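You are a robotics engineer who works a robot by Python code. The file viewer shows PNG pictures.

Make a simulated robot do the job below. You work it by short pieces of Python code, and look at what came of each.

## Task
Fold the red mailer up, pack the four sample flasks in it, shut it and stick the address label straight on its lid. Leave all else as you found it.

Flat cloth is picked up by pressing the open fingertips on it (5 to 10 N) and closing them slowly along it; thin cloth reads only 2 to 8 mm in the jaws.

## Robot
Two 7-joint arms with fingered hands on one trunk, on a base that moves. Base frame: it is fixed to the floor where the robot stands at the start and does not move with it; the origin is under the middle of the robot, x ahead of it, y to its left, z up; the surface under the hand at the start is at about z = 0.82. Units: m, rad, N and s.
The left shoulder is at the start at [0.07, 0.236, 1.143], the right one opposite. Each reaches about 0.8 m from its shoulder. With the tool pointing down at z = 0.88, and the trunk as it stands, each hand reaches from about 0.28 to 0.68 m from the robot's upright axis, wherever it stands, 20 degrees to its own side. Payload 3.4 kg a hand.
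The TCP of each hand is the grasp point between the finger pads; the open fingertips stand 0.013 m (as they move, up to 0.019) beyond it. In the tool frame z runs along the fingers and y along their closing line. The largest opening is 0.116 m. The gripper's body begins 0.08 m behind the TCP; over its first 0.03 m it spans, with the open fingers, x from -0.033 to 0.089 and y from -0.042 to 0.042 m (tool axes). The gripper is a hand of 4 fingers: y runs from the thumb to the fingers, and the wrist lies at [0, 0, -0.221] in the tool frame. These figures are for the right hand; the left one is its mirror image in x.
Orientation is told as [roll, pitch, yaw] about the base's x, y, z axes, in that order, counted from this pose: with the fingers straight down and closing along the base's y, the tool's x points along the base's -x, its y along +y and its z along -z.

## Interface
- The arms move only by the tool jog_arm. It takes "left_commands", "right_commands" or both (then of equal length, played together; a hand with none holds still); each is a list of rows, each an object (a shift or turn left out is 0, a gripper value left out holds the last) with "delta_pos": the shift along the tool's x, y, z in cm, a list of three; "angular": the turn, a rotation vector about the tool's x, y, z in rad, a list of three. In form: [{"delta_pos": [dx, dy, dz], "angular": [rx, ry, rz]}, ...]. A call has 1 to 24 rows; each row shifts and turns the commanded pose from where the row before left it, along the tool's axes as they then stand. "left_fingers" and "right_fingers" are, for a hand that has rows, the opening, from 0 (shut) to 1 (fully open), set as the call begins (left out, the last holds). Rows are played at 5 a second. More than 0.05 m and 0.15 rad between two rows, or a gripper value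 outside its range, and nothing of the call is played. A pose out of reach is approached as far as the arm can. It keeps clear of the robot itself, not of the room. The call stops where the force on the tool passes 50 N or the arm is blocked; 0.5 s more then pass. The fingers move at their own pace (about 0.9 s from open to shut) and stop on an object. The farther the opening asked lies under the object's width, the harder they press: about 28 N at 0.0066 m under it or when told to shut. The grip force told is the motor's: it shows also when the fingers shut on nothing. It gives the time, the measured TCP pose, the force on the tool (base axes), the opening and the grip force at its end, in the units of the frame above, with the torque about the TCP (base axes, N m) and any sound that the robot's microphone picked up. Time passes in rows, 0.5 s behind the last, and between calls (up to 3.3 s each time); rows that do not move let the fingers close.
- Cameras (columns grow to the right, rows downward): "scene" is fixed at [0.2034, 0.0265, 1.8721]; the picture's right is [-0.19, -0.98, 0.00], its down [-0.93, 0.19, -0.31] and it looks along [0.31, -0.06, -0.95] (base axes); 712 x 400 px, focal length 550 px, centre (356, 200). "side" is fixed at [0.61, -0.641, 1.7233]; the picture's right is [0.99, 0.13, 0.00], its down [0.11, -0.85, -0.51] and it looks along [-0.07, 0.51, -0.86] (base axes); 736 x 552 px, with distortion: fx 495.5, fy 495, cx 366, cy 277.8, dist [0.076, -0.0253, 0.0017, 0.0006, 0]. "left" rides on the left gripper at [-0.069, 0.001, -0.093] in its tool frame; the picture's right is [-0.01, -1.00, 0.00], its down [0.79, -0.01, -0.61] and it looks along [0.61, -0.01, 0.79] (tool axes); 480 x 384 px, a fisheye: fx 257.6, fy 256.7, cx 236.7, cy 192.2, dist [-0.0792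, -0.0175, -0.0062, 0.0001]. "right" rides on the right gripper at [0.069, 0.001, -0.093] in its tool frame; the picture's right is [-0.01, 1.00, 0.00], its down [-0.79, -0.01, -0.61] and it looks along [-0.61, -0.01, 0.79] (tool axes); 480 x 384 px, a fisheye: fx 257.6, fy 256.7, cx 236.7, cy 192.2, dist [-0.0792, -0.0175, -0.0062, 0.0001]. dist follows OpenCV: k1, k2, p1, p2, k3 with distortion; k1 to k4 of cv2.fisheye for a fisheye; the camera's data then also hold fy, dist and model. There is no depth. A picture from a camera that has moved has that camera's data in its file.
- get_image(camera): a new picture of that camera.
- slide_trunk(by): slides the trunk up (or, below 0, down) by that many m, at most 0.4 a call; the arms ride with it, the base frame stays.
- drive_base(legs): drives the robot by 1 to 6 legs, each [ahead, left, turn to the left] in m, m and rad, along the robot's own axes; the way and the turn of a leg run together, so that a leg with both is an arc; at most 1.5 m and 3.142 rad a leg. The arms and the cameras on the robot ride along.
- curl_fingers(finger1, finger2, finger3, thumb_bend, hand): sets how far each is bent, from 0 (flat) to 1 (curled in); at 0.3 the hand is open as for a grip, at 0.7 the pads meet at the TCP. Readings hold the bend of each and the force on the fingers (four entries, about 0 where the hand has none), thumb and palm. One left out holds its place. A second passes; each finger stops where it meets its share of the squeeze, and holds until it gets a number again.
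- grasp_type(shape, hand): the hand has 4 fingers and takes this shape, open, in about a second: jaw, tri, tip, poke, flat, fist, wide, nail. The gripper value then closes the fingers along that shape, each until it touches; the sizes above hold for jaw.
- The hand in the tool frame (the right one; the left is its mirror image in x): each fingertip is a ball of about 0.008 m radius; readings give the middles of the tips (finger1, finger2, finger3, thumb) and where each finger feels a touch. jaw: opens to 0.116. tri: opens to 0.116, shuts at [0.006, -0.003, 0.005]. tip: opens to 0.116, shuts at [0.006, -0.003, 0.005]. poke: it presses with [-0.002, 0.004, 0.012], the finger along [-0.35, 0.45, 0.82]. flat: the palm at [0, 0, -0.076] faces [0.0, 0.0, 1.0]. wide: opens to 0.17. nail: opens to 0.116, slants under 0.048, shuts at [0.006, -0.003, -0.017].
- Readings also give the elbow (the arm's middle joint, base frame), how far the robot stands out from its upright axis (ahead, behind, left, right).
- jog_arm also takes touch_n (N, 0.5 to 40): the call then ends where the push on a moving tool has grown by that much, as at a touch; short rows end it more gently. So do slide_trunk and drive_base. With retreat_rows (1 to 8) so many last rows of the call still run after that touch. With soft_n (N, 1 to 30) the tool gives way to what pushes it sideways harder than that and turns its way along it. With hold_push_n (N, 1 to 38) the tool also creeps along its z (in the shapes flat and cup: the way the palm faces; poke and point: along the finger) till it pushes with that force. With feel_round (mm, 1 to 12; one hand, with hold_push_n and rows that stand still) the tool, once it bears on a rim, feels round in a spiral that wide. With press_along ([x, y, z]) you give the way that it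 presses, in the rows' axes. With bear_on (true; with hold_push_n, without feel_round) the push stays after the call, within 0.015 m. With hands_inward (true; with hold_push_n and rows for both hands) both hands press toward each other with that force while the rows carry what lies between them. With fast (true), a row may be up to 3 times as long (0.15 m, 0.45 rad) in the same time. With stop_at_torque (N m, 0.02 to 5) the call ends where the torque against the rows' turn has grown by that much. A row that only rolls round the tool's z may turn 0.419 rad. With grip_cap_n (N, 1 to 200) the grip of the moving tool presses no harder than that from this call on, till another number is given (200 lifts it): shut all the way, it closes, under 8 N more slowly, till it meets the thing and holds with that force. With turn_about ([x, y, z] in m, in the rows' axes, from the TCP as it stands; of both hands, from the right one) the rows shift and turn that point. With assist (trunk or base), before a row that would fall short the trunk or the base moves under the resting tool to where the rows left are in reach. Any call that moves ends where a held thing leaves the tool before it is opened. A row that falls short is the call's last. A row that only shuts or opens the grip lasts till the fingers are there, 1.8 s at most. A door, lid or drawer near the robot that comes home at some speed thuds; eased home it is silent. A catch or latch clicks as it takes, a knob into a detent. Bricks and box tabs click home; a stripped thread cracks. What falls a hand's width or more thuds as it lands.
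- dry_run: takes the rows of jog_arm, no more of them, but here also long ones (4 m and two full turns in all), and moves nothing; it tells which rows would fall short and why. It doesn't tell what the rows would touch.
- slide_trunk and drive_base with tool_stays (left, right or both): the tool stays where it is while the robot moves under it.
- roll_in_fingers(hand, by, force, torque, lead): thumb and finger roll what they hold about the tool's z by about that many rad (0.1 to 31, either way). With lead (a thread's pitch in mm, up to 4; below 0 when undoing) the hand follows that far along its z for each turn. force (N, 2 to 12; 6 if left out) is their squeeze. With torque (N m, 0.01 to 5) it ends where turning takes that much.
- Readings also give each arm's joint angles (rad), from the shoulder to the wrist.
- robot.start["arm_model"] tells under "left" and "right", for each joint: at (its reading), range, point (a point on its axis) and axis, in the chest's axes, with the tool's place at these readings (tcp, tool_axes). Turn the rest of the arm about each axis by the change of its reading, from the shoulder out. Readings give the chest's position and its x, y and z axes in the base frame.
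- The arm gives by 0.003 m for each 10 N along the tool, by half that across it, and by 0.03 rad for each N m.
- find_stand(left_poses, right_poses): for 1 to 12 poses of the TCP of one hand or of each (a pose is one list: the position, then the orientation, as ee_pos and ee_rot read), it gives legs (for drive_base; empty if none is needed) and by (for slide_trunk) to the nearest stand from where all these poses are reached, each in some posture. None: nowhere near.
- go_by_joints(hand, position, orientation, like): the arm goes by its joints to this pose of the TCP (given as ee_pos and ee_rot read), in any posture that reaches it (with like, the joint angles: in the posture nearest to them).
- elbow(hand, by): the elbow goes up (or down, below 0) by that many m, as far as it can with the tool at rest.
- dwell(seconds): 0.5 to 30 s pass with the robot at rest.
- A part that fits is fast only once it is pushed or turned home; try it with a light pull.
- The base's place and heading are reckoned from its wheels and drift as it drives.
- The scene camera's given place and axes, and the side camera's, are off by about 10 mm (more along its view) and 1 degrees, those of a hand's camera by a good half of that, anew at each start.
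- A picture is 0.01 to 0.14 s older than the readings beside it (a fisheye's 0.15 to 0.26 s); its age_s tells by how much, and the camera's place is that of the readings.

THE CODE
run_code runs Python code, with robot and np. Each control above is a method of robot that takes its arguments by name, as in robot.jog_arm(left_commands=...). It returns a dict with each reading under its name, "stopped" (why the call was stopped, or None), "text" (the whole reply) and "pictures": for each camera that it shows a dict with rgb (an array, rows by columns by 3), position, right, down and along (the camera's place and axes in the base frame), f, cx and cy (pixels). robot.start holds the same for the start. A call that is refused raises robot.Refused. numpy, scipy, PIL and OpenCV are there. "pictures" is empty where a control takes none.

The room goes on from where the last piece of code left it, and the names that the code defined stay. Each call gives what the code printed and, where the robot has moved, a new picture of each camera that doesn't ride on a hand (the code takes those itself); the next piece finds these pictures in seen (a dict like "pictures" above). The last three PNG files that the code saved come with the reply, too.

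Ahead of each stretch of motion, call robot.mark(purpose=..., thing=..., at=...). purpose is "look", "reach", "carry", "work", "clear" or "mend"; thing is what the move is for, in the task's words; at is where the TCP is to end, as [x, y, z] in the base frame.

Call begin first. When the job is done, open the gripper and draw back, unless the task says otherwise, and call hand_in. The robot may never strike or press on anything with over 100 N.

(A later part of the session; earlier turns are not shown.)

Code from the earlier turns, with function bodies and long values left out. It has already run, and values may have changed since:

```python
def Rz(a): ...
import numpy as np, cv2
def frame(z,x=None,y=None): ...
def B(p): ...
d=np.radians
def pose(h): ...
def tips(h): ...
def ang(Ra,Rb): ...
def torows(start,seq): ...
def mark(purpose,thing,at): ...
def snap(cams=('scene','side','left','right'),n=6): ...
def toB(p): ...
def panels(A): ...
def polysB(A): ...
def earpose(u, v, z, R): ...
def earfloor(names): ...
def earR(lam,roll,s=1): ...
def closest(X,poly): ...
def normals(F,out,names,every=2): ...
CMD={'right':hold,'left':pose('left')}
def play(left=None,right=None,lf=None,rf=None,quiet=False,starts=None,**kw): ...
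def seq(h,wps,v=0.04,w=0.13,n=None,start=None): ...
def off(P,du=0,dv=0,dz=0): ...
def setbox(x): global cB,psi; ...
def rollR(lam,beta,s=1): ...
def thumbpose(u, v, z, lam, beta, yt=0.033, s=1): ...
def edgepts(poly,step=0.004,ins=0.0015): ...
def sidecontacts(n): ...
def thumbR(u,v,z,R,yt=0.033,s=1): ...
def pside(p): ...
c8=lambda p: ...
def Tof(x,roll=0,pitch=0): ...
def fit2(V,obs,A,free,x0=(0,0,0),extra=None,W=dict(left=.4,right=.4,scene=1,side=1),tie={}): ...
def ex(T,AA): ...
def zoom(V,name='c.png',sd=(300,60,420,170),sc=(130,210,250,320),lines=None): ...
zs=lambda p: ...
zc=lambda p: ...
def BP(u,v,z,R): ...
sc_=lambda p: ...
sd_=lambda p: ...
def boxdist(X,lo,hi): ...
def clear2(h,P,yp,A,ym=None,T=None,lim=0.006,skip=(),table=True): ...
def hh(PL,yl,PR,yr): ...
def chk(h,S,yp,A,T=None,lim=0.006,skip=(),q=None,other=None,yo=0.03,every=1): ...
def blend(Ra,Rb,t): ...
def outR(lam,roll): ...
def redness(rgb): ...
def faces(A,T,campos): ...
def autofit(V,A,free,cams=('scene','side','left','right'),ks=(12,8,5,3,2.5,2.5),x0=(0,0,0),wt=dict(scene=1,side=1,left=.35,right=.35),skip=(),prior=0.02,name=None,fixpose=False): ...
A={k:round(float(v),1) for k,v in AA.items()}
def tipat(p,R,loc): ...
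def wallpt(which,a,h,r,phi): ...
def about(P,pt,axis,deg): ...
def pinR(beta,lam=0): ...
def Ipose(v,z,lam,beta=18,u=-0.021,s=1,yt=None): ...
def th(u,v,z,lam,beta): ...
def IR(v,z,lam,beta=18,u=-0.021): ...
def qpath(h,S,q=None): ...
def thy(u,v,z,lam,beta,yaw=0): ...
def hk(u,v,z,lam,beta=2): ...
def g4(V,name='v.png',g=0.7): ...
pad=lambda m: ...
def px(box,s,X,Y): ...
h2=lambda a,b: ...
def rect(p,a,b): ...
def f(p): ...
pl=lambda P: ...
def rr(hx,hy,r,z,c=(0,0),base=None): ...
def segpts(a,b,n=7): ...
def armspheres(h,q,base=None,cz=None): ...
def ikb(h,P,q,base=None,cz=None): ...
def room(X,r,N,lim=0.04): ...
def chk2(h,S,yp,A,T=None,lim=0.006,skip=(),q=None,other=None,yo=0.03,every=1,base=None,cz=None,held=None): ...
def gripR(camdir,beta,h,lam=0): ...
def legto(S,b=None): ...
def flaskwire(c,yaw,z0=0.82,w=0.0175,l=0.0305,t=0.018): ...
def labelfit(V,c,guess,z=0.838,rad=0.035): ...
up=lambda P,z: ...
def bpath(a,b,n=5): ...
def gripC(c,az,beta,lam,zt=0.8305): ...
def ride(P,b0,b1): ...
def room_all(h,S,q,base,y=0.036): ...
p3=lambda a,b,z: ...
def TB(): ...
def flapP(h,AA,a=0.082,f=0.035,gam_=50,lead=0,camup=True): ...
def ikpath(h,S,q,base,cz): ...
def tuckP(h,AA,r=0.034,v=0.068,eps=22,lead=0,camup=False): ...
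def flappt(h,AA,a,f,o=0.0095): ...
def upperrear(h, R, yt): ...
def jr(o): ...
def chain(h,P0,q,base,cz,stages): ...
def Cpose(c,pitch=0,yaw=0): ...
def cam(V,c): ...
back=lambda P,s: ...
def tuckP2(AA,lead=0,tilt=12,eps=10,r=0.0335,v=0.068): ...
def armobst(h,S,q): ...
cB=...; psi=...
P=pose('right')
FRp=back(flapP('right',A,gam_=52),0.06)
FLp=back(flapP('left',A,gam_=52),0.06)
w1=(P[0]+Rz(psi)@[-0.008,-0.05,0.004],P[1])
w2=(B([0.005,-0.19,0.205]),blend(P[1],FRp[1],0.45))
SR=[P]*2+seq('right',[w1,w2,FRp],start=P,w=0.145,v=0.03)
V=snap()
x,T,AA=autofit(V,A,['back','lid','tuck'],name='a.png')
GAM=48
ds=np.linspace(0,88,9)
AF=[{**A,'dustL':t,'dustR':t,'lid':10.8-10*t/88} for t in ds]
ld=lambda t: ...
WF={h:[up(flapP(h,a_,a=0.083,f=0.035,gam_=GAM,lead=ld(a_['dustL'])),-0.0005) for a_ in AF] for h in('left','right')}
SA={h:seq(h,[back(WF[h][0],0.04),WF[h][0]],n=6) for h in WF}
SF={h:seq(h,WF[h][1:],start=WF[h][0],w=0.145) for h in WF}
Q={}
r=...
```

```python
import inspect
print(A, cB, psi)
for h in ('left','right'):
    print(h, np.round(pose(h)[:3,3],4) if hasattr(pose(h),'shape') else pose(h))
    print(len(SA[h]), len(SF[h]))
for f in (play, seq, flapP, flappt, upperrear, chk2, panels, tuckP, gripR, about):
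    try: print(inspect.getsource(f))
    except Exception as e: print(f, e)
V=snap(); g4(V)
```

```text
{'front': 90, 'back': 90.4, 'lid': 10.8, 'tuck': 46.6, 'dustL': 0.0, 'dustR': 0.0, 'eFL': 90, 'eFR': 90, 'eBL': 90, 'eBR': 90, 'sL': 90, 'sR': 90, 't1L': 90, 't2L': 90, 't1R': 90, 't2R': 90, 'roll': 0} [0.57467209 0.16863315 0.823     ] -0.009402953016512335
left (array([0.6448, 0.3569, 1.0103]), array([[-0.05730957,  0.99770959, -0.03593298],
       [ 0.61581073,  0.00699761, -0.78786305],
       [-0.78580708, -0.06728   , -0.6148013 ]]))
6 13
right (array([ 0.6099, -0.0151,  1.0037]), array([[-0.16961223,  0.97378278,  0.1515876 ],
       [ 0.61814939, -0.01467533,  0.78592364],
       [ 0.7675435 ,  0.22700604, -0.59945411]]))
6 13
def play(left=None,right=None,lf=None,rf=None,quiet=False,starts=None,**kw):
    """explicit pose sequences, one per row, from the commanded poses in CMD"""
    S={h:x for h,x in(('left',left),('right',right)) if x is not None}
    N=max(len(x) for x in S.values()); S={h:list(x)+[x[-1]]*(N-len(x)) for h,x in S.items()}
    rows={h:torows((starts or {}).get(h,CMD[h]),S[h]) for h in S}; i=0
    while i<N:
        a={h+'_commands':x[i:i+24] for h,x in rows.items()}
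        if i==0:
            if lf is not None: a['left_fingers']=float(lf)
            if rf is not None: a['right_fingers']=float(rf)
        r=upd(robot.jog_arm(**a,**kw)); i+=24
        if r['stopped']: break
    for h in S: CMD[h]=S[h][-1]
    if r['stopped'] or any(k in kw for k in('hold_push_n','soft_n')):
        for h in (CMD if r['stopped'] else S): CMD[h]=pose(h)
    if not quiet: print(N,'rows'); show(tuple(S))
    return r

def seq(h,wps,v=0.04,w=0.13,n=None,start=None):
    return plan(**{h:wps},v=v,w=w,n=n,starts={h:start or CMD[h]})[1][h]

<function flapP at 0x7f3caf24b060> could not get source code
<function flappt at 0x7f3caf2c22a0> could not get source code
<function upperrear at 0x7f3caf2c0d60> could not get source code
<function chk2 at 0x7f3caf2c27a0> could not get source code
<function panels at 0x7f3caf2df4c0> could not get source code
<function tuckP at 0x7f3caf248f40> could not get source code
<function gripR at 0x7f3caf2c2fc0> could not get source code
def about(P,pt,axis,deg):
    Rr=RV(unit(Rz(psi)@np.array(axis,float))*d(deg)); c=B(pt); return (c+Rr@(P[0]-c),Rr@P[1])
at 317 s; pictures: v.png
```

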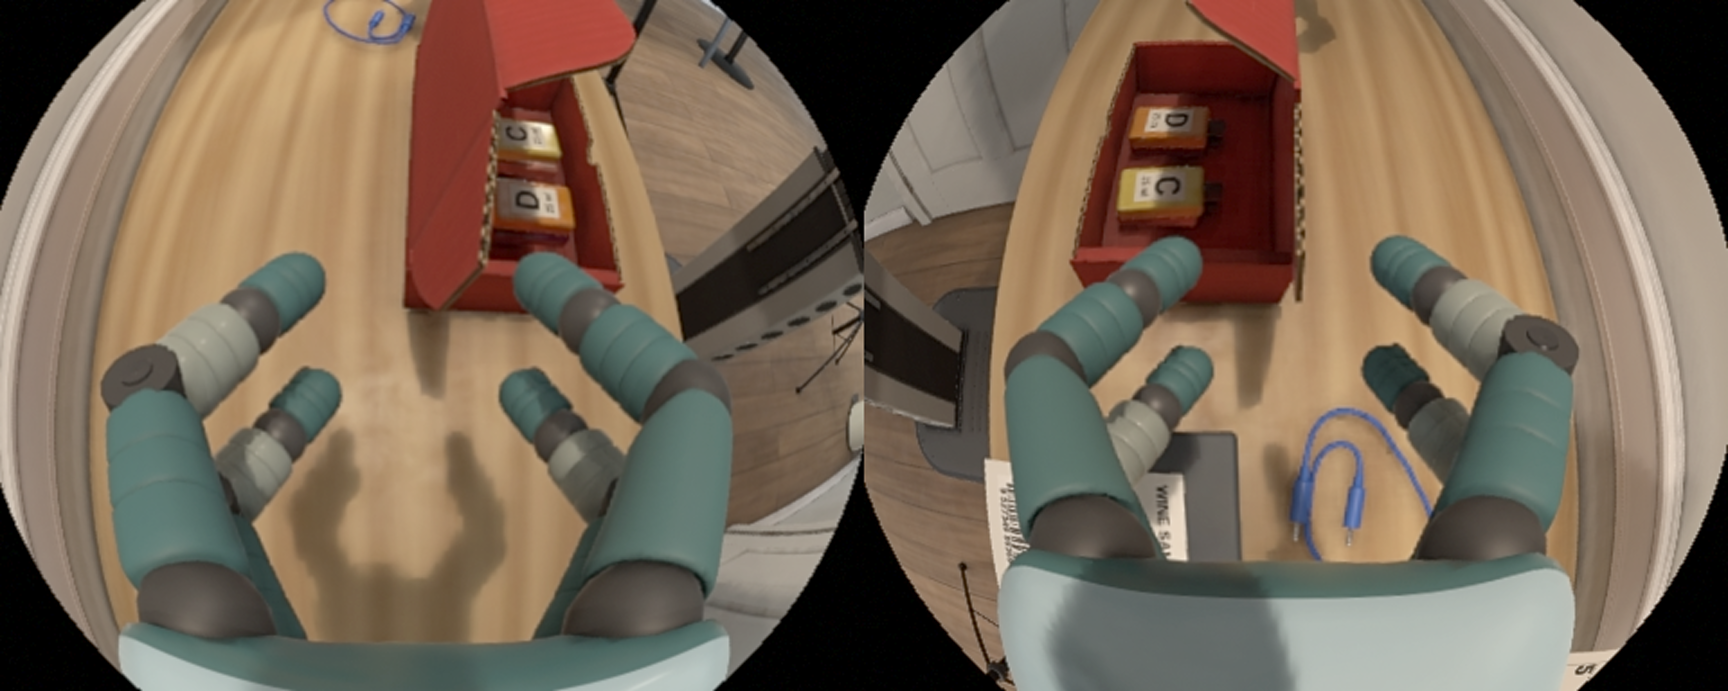

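```python
import os, glob
print(sorted(os.listdir('.')))
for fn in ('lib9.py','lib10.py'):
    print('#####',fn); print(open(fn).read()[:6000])
for h in ('left','right'):
    print(h,'CMD',np.round(CMD[h][0],4))
    for P in SA[h]+SF[h]:
        print(np.round(toB(P[0]),4), np.round(P[1][:,2],2), np.round(P[1][:,1],2))
print(AF)
```

```text
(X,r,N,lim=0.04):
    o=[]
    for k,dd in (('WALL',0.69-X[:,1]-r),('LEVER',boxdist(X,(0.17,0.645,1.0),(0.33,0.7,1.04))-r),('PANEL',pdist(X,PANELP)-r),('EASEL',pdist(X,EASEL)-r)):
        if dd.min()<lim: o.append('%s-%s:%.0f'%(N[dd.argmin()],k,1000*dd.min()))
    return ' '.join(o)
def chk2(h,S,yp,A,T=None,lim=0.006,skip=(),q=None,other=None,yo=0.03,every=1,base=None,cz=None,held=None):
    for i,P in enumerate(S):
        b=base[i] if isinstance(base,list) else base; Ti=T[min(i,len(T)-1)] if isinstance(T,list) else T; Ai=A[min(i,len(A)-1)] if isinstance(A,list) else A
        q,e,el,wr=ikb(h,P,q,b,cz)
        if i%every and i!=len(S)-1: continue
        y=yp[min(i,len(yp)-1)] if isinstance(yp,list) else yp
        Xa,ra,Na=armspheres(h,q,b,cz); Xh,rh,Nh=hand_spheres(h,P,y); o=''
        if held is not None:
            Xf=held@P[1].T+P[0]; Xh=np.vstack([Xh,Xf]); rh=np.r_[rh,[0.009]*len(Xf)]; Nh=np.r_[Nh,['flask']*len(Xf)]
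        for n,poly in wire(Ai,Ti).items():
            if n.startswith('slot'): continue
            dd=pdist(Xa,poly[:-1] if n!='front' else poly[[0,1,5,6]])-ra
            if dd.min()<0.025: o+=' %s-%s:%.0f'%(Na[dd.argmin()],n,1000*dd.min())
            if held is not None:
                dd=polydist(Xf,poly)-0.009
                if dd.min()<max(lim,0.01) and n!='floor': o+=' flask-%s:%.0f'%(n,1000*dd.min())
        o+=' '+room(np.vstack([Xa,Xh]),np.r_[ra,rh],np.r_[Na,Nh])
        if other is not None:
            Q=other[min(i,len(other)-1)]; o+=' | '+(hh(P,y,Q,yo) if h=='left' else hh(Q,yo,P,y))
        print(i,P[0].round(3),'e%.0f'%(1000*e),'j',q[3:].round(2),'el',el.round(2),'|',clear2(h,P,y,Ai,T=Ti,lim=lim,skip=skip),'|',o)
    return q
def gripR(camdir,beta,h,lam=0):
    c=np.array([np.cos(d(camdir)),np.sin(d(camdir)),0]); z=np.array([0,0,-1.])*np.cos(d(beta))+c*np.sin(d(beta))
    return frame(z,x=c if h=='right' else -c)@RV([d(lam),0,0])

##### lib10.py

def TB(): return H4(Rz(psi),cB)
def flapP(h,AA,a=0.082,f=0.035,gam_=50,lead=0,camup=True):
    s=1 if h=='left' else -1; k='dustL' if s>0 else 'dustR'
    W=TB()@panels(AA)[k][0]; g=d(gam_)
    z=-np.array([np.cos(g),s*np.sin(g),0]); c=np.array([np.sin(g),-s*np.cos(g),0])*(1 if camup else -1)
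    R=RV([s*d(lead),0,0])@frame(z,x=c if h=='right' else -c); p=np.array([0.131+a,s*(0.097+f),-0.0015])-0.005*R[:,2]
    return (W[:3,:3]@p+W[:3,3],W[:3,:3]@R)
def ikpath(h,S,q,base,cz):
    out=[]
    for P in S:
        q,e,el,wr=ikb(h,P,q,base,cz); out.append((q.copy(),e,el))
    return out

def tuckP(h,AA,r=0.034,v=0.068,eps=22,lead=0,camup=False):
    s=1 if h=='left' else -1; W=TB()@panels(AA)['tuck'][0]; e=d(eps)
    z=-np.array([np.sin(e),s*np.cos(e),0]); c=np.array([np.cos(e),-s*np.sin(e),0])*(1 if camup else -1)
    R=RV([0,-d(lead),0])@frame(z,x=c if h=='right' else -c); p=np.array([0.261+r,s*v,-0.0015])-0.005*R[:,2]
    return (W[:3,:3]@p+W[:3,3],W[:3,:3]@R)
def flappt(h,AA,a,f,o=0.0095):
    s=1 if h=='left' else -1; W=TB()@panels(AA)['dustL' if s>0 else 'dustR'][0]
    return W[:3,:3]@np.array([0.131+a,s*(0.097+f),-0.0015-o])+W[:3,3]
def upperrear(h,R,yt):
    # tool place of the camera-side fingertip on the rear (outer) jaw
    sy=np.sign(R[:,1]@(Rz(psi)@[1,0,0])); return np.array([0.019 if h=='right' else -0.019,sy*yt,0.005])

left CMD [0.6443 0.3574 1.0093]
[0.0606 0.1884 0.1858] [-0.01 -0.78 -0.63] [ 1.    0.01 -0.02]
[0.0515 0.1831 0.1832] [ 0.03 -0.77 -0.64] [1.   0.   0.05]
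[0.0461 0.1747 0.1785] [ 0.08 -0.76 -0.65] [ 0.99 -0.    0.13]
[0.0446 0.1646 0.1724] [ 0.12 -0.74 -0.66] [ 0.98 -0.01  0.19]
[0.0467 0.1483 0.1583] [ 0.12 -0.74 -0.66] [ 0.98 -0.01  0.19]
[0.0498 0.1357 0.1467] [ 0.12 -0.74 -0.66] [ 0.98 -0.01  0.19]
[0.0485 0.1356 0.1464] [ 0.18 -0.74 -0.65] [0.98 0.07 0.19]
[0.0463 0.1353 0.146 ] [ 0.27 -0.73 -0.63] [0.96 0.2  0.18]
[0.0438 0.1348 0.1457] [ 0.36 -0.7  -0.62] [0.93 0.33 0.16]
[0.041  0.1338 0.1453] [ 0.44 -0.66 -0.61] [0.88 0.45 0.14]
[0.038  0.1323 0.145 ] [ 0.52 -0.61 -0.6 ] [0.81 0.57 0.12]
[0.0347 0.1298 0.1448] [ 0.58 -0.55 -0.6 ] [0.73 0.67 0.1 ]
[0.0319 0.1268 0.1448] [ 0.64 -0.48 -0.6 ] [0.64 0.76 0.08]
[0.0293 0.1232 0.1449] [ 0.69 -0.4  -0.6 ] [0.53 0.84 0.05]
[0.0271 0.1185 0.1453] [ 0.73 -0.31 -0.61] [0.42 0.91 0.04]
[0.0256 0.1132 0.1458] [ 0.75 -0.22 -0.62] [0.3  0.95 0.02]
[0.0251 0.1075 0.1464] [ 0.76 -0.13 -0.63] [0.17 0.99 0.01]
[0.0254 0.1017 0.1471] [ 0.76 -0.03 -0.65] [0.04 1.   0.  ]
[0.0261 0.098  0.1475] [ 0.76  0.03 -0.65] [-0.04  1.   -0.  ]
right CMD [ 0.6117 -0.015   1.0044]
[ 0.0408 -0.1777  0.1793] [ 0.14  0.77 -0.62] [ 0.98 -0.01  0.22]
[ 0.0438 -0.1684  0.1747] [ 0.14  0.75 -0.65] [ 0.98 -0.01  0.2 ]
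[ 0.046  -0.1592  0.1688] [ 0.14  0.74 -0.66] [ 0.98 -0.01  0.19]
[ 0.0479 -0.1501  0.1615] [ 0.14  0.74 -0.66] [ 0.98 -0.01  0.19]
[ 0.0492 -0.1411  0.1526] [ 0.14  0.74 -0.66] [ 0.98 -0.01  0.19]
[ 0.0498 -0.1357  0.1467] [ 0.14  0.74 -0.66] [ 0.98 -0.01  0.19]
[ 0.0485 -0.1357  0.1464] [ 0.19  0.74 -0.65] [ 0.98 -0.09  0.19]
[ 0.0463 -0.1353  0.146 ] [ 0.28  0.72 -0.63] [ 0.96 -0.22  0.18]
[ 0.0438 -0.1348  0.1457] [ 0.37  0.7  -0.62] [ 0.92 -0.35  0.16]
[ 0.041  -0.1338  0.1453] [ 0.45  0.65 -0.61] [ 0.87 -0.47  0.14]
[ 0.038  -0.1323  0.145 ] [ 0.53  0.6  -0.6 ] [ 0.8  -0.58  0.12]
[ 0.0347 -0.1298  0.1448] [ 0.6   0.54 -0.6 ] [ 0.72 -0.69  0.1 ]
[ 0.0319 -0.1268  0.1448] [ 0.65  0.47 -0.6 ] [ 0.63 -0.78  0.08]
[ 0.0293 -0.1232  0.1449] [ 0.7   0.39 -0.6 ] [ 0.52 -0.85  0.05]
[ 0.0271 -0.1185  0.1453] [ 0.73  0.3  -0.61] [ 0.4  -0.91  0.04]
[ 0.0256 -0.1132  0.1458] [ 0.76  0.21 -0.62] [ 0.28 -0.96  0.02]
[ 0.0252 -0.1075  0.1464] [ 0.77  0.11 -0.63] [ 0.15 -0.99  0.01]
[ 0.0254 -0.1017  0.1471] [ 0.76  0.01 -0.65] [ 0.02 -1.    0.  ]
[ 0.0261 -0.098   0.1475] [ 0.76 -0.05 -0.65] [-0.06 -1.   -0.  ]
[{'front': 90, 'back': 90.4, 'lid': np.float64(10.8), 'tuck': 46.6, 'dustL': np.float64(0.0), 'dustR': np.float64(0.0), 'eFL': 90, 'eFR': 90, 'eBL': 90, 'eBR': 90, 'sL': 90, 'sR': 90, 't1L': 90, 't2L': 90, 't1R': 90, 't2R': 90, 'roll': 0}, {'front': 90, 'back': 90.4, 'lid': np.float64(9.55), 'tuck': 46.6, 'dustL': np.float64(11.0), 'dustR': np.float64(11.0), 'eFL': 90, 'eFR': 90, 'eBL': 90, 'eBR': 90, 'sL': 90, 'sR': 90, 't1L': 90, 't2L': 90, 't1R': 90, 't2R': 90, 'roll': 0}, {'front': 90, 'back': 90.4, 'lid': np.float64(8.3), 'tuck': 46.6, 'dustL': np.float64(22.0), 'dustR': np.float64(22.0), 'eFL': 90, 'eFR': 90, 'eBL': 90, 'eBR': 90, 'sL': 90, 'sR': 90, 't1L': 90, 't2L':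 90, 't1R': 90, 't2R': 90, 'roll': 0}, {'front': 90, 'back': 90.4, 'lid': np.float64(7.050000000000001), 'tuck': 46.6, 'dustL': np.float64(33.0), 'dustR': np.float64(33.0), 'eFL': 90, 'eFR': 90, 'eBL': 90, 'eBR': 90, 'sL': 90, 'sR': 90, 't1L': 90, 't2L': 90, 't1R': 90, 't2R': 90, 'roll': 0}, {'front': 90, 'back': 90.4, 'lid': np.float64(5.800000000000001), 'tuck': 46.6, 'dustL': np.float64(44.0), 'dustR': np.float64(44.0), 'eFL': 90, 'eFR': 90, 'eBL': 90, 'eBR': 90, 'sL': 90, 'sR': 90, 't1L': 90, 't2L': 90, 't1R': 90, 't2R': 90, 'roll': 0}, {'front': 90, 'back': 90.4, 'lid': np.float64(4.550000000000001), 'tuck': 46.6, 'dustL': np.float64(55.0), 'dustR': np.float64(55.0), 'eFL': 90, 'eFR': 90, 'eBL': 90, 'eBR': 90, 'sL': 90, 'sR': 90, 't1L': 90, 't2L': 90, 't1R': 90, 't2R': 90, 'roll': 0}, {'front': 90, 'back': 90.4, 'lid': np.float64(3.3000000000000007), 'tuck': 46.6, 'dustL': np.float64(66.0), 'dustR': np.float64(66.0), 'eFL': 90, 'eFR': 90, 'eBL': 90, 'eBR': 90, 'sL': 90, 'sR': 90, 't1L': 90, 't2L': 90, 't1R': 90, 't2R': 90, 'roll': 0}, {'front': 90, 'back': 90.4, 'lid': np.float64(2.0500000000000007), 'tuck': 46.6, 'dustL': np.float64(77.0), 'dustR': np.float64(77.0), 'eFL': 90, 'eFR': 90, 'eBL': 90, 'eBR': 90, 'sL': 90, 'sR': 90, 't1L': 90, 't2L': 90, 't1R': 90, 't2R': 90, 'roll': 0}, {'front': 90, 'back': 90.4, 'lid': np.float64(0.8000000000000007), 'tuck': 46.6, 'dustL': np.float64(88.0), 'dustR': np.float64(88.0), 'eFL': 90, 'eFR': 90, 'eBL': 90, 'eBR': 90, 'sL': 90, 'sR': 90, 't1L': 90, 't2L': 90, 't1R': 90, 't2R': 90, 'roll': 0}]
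at 317 s; pictures: none, as the robot has not moved
```

```python
mark('reach','dust flaps of the mailer lid',SA['right'][-1][0])
r=play(left=SA['left'],right=SA['right'])
V=snap(); g4(V)
```

```text
6 rows
t 319.0 stopped None base [0.0986, 0.0973, -0.003] chest [0.098, 0.0954, 1.1487]
  left pos [0.6239, 0.3037, 0.9714] rot [0.289, -0.817, -1.796] F [0.7, -0.1, 0.7] M [-0.02, -0.01, -0.02] gap 0.0452 gf 0.2 ff [0.0, 0.1, 0.0, 0.0, 0.0, 0.0]
     q [1.267, 1.117, -1.269, 1.564, -0.948, 1.155, -2.974] elbow [0.3054, 0.5667, 1.1118]
  right pos [0.6222, 0.032, 0.9687] rot [0.29, 0.817, -1.366] F [-0.2, 1.0, -0.6] M [0.03, 0.01, -0.01] gap 0.0451 gf 0.1 ff [0.1, 0.1, 0.1, 0.1, 0.0, 0.0]
     q [0.937, 0.745, -0.841, 1.709, -1.48, 1.183, -2.515] elbow [0.3523, -0.3086, 1.0377]
  > left joints allow a turn about the tool's z of: [0.0, -6.283]
  > right joints allow a turn about the tool's z of: [5.585, -0.349]
at 319 s; pictures: scene, side, v.png
```

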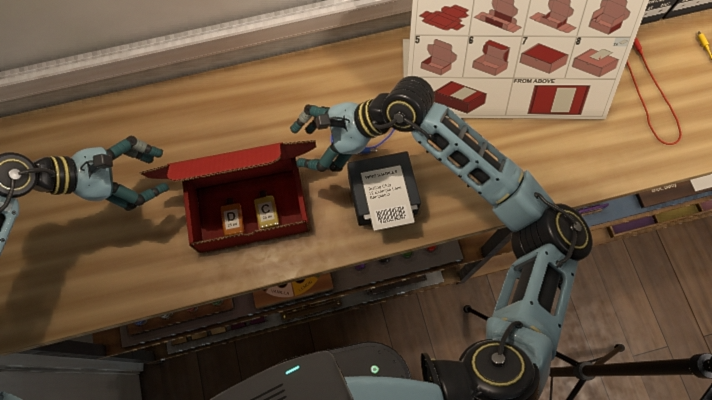

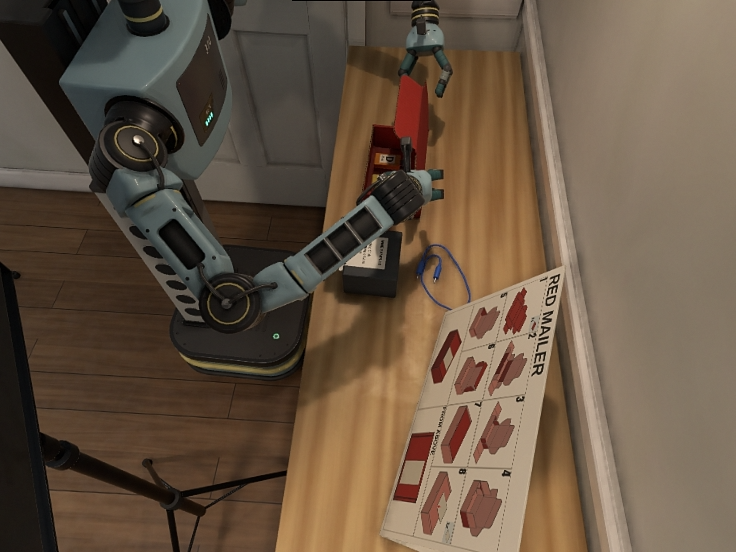

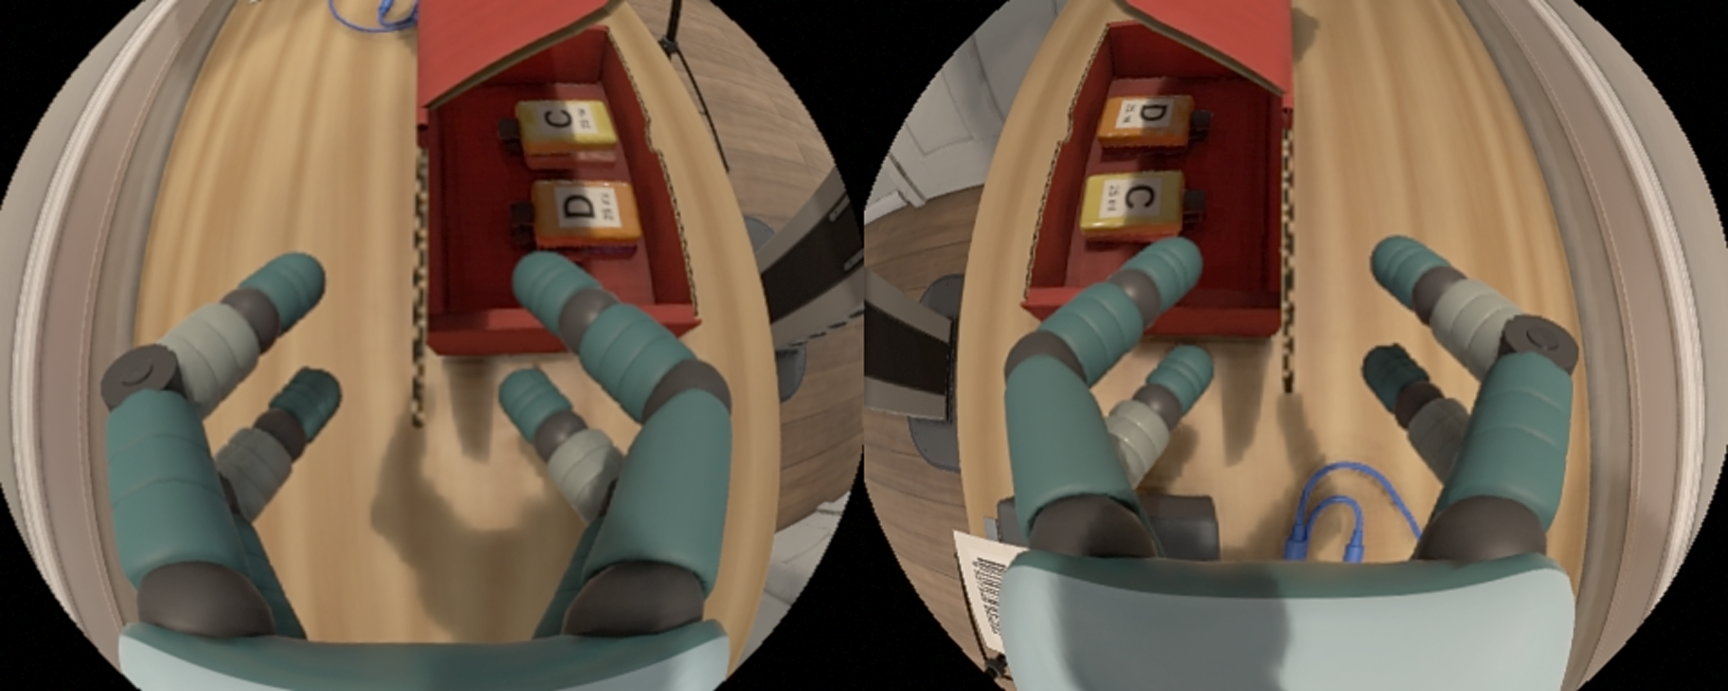

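```python
for h in ('left','right'):
    s=1 if h=='left' else -1
    W=TB()@panels(A)['dustL' if s>0 else 'dustR'][0]; Wi=np.linalg.inv(W)
    for t in tips(h):
        p=Wi[:3,:3]@np.array(t)+Wi[:3,3]; print(h,'a %.1f f %.1f n %.1f'%(1000*(p[0]-0.131),1000*(s*p[1]-0.097),1000*p[2]))
rows={h+'_commands':torows(CMD[h],SF[h]) for h in ('left','right')}
print(robot.dry_run(**rows)['text'])
x,T,A2=autofit(V,A,['lid'],cams=('left','right')); print(x,A2['lid'])
```

```text
left a 98.4 f 21.2 n -30.3
left a 71.5 f 48.3 n -30.3
left a 71.4 f 47.9 n 30.7
left a 99.0 f 22.3 n 30.9
right a 95.6 f 23.4 n -30.5
right a 67.6 f 48.3 n -31.0
right a 67.9 f 48.1 n 30.8
right a 96.4 f 22.6 n 30.3
every row is in reach
left fingertips at the last pose, as now bent (base frame): [[0.615, 0.298, 0.982], [0.59, 0.296, 0.954], [0.592, 0.235, 0.954], [0.618, 0.236, 0.982]]
right fingertips at the last pose, as now bent (base frame): [[0.613, 0.04, 0.981], [0.588, 0.04, 0.953], [0.592, 0.102, 0.953], [0.617, 0.099, 0.982]]
pose [ 0.0014 -0.0001  0.0086] {'lid': 11.8} n 369 med 0.35
[ 1.43482753e-03 -9.28465636e-05  8.55418442e-03  1.18169805e+01] 11.816980469412243
at 319 s; pictures: scene, side
```

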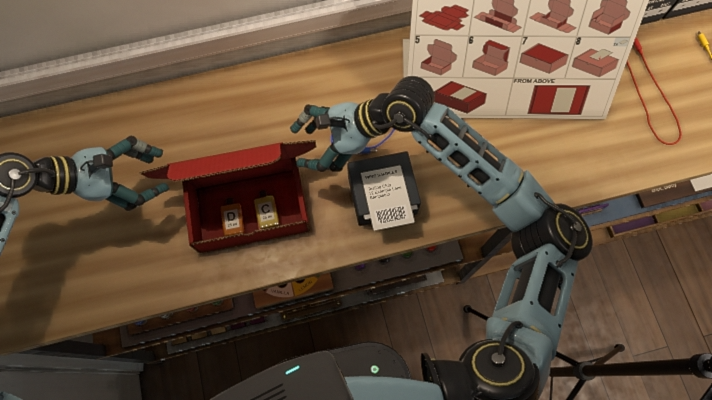

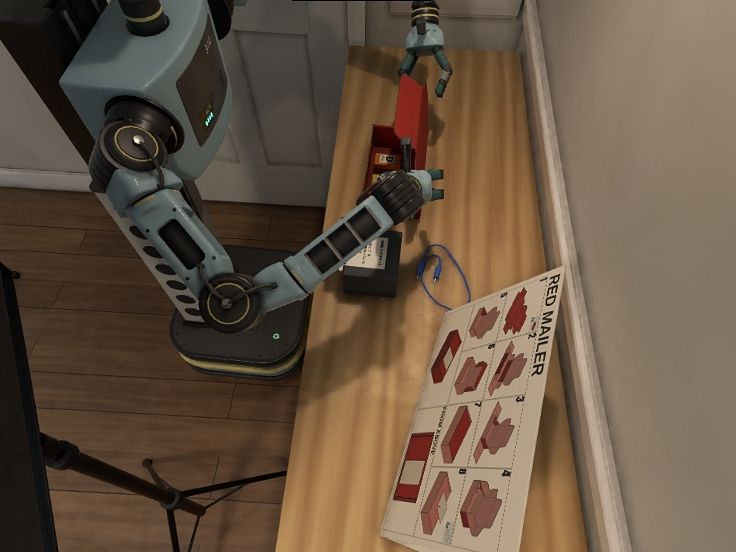

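```python
mark('work','dust flaps of the mailer lid',SF['right'][-1][0])
r=play(left=[CMD['left']]*3+SF['left'][:8],right=[CMD['right']]*3+SF['right'][:8],lf=0,rf=0,grip_cap_n=16)
V=snap(); g4(V)
```

```text
11 rows
t 323.9 stopped None base [0.0986, 0.0973, -0.003] chest [0.0983, 0.0965, 1.148]
  left pos [0.6051, 0.2896, 0.9692] rot [0.104, -0.926, -0.654] F [2.3, -4.8, 3.3] M [0.08, -0.06, -0.2] gap 0.0027 gf 15.5 ff [12.6, 10.9, 7.1, 0.0, 19.0, 0.1]
     q [1.21, 1.396, -1.358, 2.297, -2.203, 0.668, -1.025] elbow [0.2382, 0.5964, 1.1254]
  right pos [0.601, 0.047, 0.9682] rot [0.101, 0.925, -2.512] F [0.3, 3.9, 0.7] M [-0.18, -0.17, 0.23] gap 0.0 gf 15.7 ff [11.6, 16.6, 11.1, 0.0, 20.6, 0.0]
     q [0.763, 0.726, -0.927, 2.264, -2.632, 1.241, -0.909] elbow [0.3335, -0.3059, 1.0015]
  > left_touch: [[-0.0176, 0.0022, 0.0026], [0.0187, 0.0044, 0.0006], [0.0177, 0.0026, 0.0023], [-0.0184, -0.0019, 0.0052]]
  > right_touch: [[0.0186, 0.0002, 0.0021], [-0.0183, 0.003, 0.0041], [-0.0182, -0.001, 0.0052], [0.019, -0.0025, 0.0045]]
  > left joints allow a turn about the tool's z of: [1.92, -4.014]
  > right joints allow a turn about the tool's z of: [4.363, -3.491]
at 324 s; pictures: scene, side, v.png
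```

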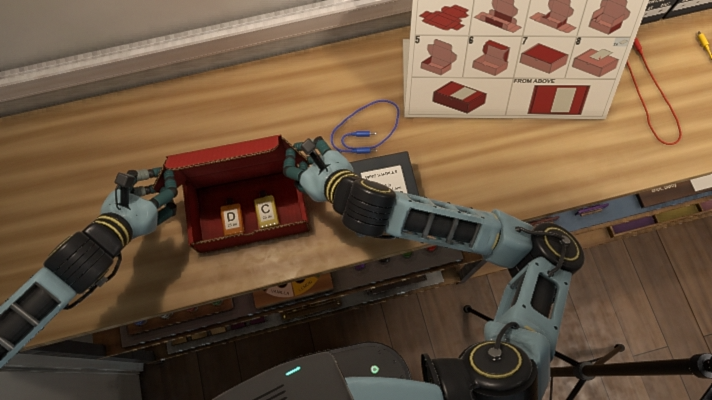

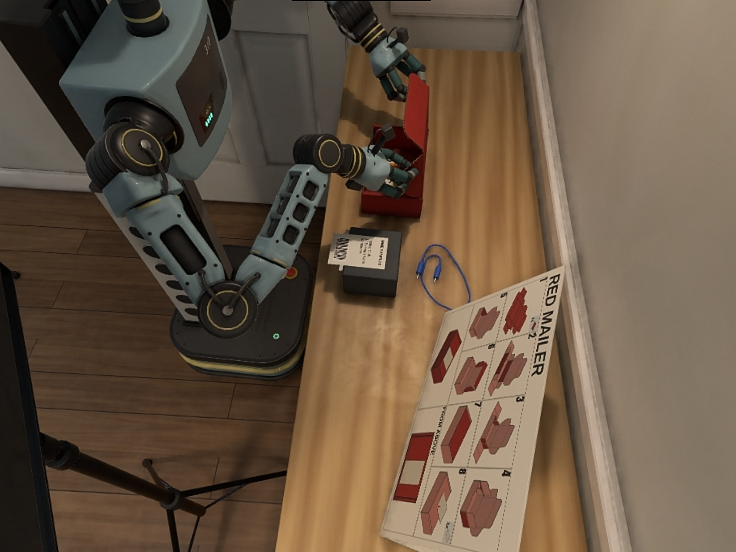

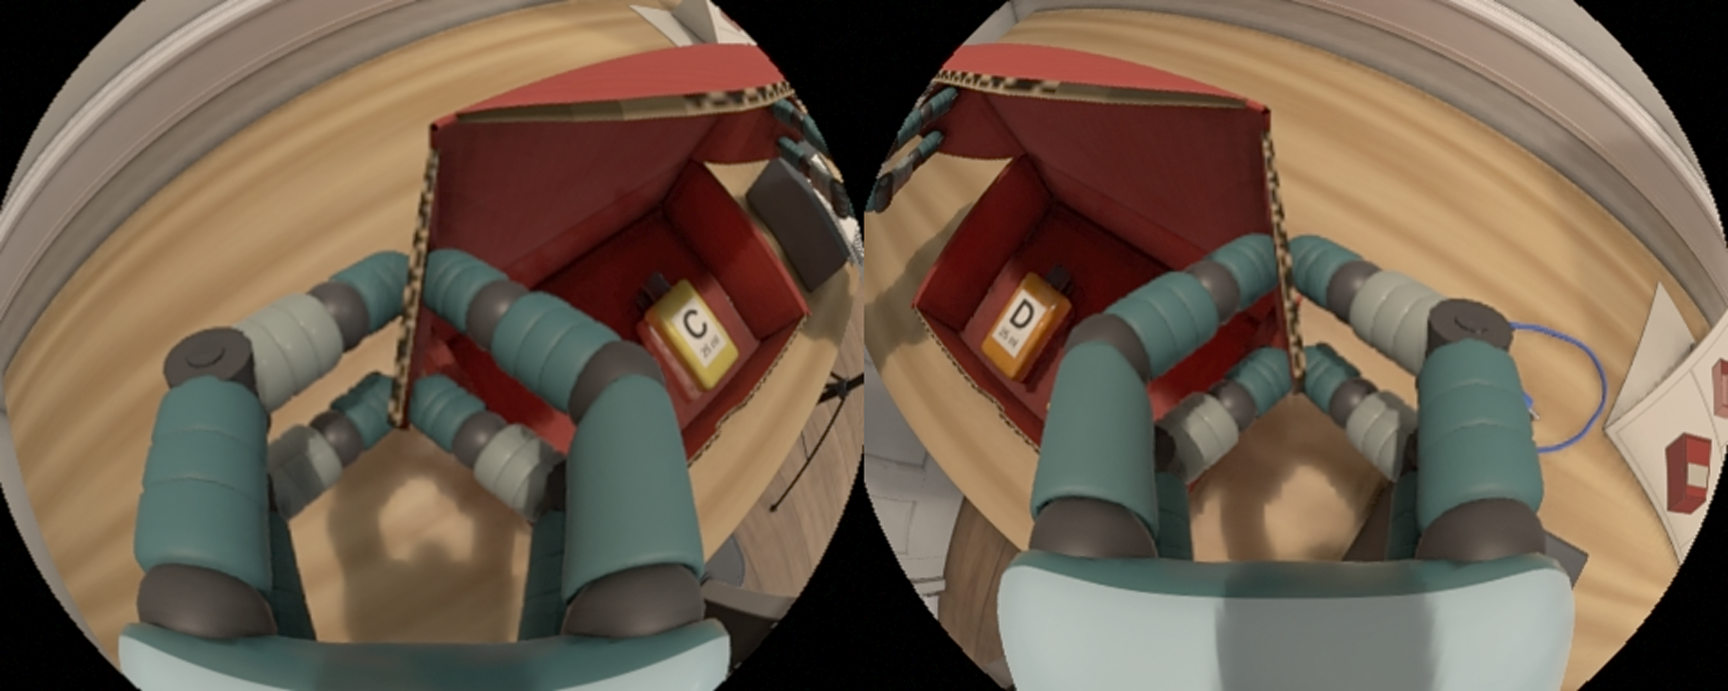

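```python
r=play(left=SF['left'][8:],right=SF['right'][8:])
V=snap(); g4(V)
```

```text
5 rows
t 325.5 stopped None base [0.0986, 0.0973, -0.003] chest [0.0991, 0.0968, 1.1466]
  left pos [0.5999, 0.2657, 0.9712] rot [0.0, -0.863, 0.043] F [-0.5, -0.3, 1.0] M [0.07, -0.02, -0.06] gap 0.0039 gf 15.7 ff [14.5, 9.7, 7.1, 0.1, 17.1, 0.0]
     q [1.285, 1.0, -1.405, 2.356, -2.585, 1.461, -0.166] elbow [0.3301, 0.5471, 1.1039]
  right pos [0.599, 0.0718, 0.9695] rot [0.003, 0.865, 3.083] F [0.5, 0.3, 0.3] M [-0.11, -0.09, 0.12] gap 0.0 gf 16.3 ff [13.2, 16.0, 11.9, 0.0, 18.3, 0.1]
     q [1.077, 0.365, -1.262, 2.079, -2.836, 1.827, -0.199] elbow [0.4046, -0.2117, 1.0296]
  > left_touch: [[-0.0176, 0.0026, 0.0032], [0.0196, 0.0049, 0.0011], [0.0184, 0.002, 0.0024], [-0.0194, -0.002, 0.0036]]
  > right_touch: [[0.018, 0.0013, 0.0034], [-0.0182, 0.0032, 0.004], [-0.0181, 0.0004, 0.0035], [0.0192, -0.0019, 0.0049]]
  > left joints allow a turn about the tool's z of: [3.491, -3.665]
  > right joints allow a turn about the tool's z of: [3.142, -3.84]
at 326 s; pictures: scene, side, v.png
```

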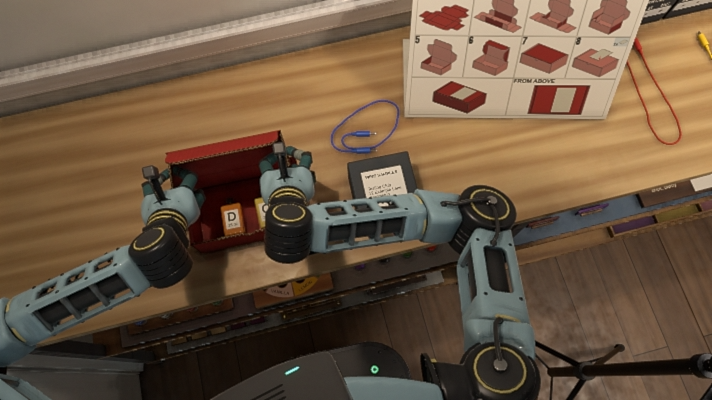

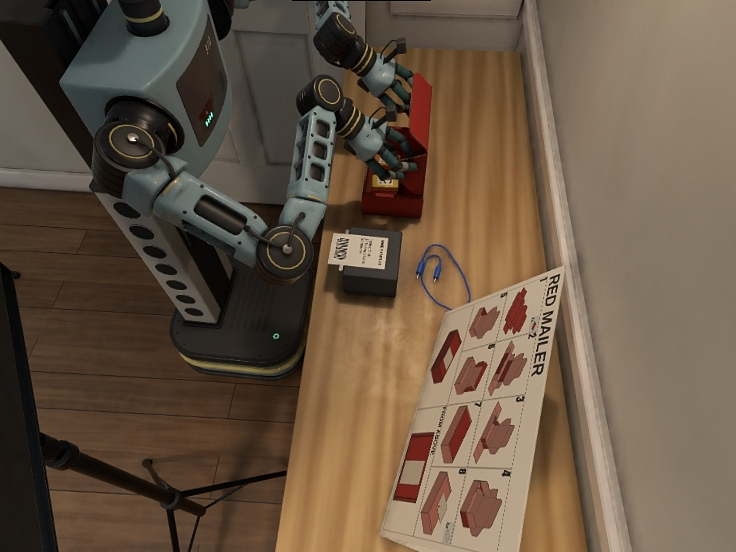

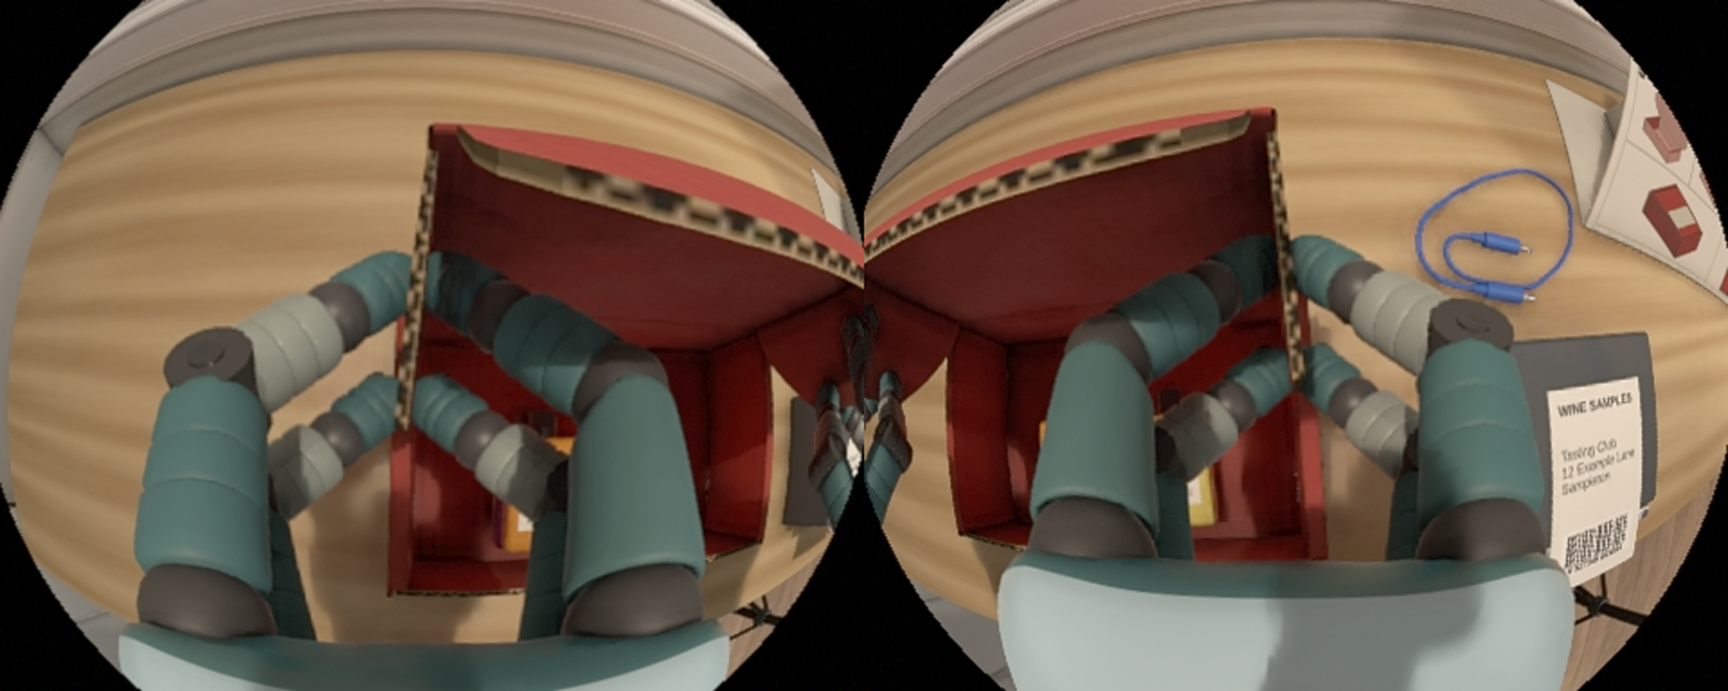

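```python
A.update(lid=0.8,dustL=87.,dustR=87.)
x,T,A2=autofit(V,A,['lid','dustL','dustR','tuck'],cams=('left','right','scene','side'))
def pushR(h,phi,e=41.):
    s=1 if h=='left' else -1; p,e=d(phi),d(e)
    z=np.array([np.sin(p)*np.cos(e),-s*np.cos(p)*np.cos(e),-np.sin(e)]); c=np.array([np.sin(p)*np.sin(e),-s*np.cos(p)*np.sin(e),np.cos(e)])
    return Rz(psi)@frame(z,x=c if h=='right' else -c)
YT=0.0305
def tipoff(h,yt=YT): return np.array([0.019 if h=='right' else -0.019,yt,0.005])
def pushP(h,AA,a,f,phi,e=41.,o=0.0095,yt=YT):
    R=pushR(h,phi,e); return (flappt(h,AA,a,f,o)-R@tipoff(h,yt),R)
for h in ('left','right'):
    print(h,ang(CMD[h][1],pushR(h,93)) , upperrear(h,pushR(h,10),YT), toB(CMD[h][0]+CMD[h][1]@tipoff(h)).round(4))
def lowerA(phi,e=41.,dl=101,th_end=34):
    L=[];
    for k in np.linspace(0,1,6): L.append((dict(A,lid=10.8,dustL=50+(dl-50)*k,dustR=50+(dl-50)*k),0.043-0.007*k))
    for l in np.linspace(10.8,90-th_end,7)[1:]: L.append((dict(A,lid=l,dustL=dl,dustR=dl),0.036))
    return L
for phi in (10,20):
    L=lowerA(phi)
    for h in ('left','right'):
        print('phi',phi,h)
        S=[pushP(h,a_,0.092,f_,phi) for a_,f_ in L]
        chk2(h,S,YT,[a_ for a_,_ in L],lim=0.012,every=2)
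```

```text
pose [ 0.0006 -0.0008  0.0253] {'lid': 2.2, 'dustL': 86.8, 'dustR': 90.6, 'tuck': 42.9} n 836 med 0.35
left 0.0036313342590814997 [-0.019   0.0305  0.005 ] [0.0406 0.1293 0.1586]
right 0.0036313342590811354 [0.019  0.0305 0.005 ] [ 0.0406 -0.1293  0.1586]
phi 10 left
0 [0.566 0.311 0.959] e0 j [ 1.81 -0.88  1.05 -2.73] el [0.26 0.59 1.13] | f1d-dustL:10 f1t-dustL:-0 |  elb-WALL:29 elb-LEVER:33
2 [0.558 0.299 0.958] e0 j [ 1.87 -0.9   1.01 -2.7 ] el [0.25 0.59 1.13] | f1d-dustL:10 f1t-dustL:-0 |  elb-WALL:28 elb-LEVER:32
4 [0.555 0.285 0.957] e0 j [ 1.9  -0.93  0.98 -2.66] el [0.26 0.59 1.13] | f1d-dustL:9 f1t-dustL:-0 |  elb-WALL:29 elb-LEVER:32
6 [0.545 0.279 0.95 ] e0 j [ 1.95 -0.95  0.95 -2.65] el [0.25 0.59 1.13] | f1d-dustL:8 f1t-dustL:-0 |  elb-WALL:28 elb-LEVER:31
8 [0.527 0.279 0.93 ] e0 j [ 2.01 -0.95  0.89 -2.68] el [0.24 0.6  1.13] | f1d-dustL:8 f1t-dustL:0 |  elb-WALL:24 elb-LEVER:28
10 [0.516 0.279 0.907] e0 j [ 2.03 -0.96  0.83 -2.73] el [0.23 0.6  1.12] | f1d-dustL:7 f1t-dustL:0 f2t-eFL:10 f2t-sL:6 f2t-t1L:6 |  elb-WALL:22 elb-LEVER:25
11 [0.512 0.279 0.894] e0 j [ 2.03 -0.96  0.81 -2.75] el [0.23 0.6  1.12] | f1d-dustL:7 f1t-dustL:0 f2t-eFL:9 f2t-sL:6 f1t-t1L:10 f2t-t1L:8 f1t-t2L:10 |  elb-WALL:23 elb-LEVER:24
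phi 10 right
0 [0.563 0.026 0.959] e0 j [ 1.97 -1.32  0.91 -2.2 ] el [ 0.32 -0.36  1.09] | f1d-dustR:10 f1t-dustR:0 |  
2 [0.555 0.039 0.958] e0 j [ 2.   -1.36  0.89 -2.15] el [ 0.33 -0.36  1.09] | f1d-dustR:10 f1t-dustR:0 |  
4 [0.553 0.052 0.957] e0 j [ 2.01 -1.4   0.88 -2.1 ] el [ 0.33 -0.35  1.08] | f1d-dustR:9 f1t-dustR:0 |  
6 [0.543 0.059 0.95 ] e0 j [ 2.04 -1.44  0.85 -2.06] el [ 0.33 -0.35  1.08] | f1d-dustR:8 f1t-dustR:0 |  
8 [0.525 0.059 0.93 ] e0 j [ 2.1  -1.5   0.8  -2.04] el [ 0.32 -0.36  1.08] | f1d-dustR:8 f1t-dustR:-0 |  
10 [0.514 0.059 0.907] e0 j [ 2.12 -1.55  0.74 -2.04] el [ 0.31 -0.36  1.07] | f1d-dustR:7 f1t-dustR:-0 f2t-eFR:10 f2t-sR:6 f2t-t1R:6 |  
11 [0.51  0.059 0.894] e0 j [ 2.12 -1.57  0.72 -2.05] el [ 0.31 -0.36  1.07] | f1d-dustR:7 f1t-dustR:-0 f2t-eFR:9 f2t-sR:6 f1t-t1R:10 f2t-t1R:8 f1t-t2R:10 |  
phi 20 left
0 [0.564 0.305 0.959] e0 j [ 1.96 -0.99  0.88 -2.52] el [0.24 0.6  1.13] | f1d-dustL:9 f1t-dustL:0 |  elb-WALL:22 elb-LEVER:33
2 [0.556 0.293 0.958] e0 j [ 2.01 -1.02  0.85 -2.47] el [0.24 0.6  1.13] | f1d-dustL:10 f1t-dustL:-0 |  elb-WALL:22 elb-LEVER:33
4 [0.553 0.28  0.957] e0 j [ 2.04 -1.06  0.82 -2.42] el [0.24 0.6  1.13] | f1d-dustL:9 f1t-dustL:-0 |  elb-WALL:23 elb-LEVER:33
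6 [0.543 0.273 0.95 ] e0 j [ 2.09 -1.09  0.78 -2.4 ] el [0.24 0.6  1.13] | f1d-dustL:9 f1t-dustL:-0 |  elb-WALL:22 elb-LEVER:32
8 [0.526 0.273 0.93 ] e0 j [ 2.14 -1.11  0.72 -2.43] el [0.22 0.6  1.13] | f1d-dustL:8 f1t-dustL:0 |  elb-WALL:19 elb-LEVER:30
10 [0.514 0.273 0.907] e0 j [ 2.16 -1.12  0.66 -2.47] el [0.22 0.6  1.13] | f1d-dustL:8 f1t-dustL:0 f2t-eFL:9 f2t-sL:5 f2t-t1L:5 f2t-t2L:12 |  elb-WALL:18 elb-LEVER:28
11 [0.511 0.274 0.894] e0 j [ 2.16 -1.13  0.63 -2.5 ] el [0.22 0.6  1.13] | f1d-dustL:8 f1t-dustL:0 f2t-eFL:7 f2t-sL:4 f1t-t1L:10 f2t-t1L:7 f1t-t2L:10 f2t-t2L:11 |  elb-WALL:18 elb-LEVER:26
phi 20 right
0 [0.562 0.032 0.959] e0 j [ 2.09 -1.55  0.81 -1.87] el [ 0.31 -0.36  1.09] | f1d-dustR:9 f1t-dustR:0 |  
2 [0.554 0.045 0.958] e0 j [ 2.12 -1.6   0.8  -1.8 ] el [ 0.32 -0.36  1.09] | f1d-dustR:10 f1t-dustR:0 |  
4 [0.551 0.058 0.957] e0 j [ 2.13 -1.66  0.81 -1.74] el [ 0.33 -0.35  1.08] | f1d-dustR:9 f1t-dustR:0 |  
6 [0.541 0.065 0.95 ] e0 j [ 2.16 -1.72  0.79 -1.69] el [ 0.33 -0.35  1.08] | f1d-dustR:9 f1t-dustR:0 |  
8 [0.524 0.065 0.93 ] e0 j [ 2.21 -1.8   0.74 -1.66] el [ 0.32 -0.36  1.08] | f1d-dustR:8 f1t-dustR:-0 |  
10 [0.512 0.065 0.907] e0 j [ 2.23 -1.88  0.7  -1.64] el [ 0.31 -0.36  1.07] | f1d-dustR:8 f1t-dustR:-0 f2t-eFR:9 f2t-sR:5 f2t-t1R:5 f2t-t2R:12 |  
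11 [0.509 0.065 0.894] e0 j [ 2.23 -1.91  0.67 -1.63] el [ 0.31 -0.36  1.06] | f1d-dustR:8 f1t-dustR:-0 f2t-eFR:7 f2t-sR:4 f1t-t1R:10 f2t-t1R:7 f1t-t2R:10 f2t-t2R:11 |
at 326 s; pictures: none, as the robot has not moved
```

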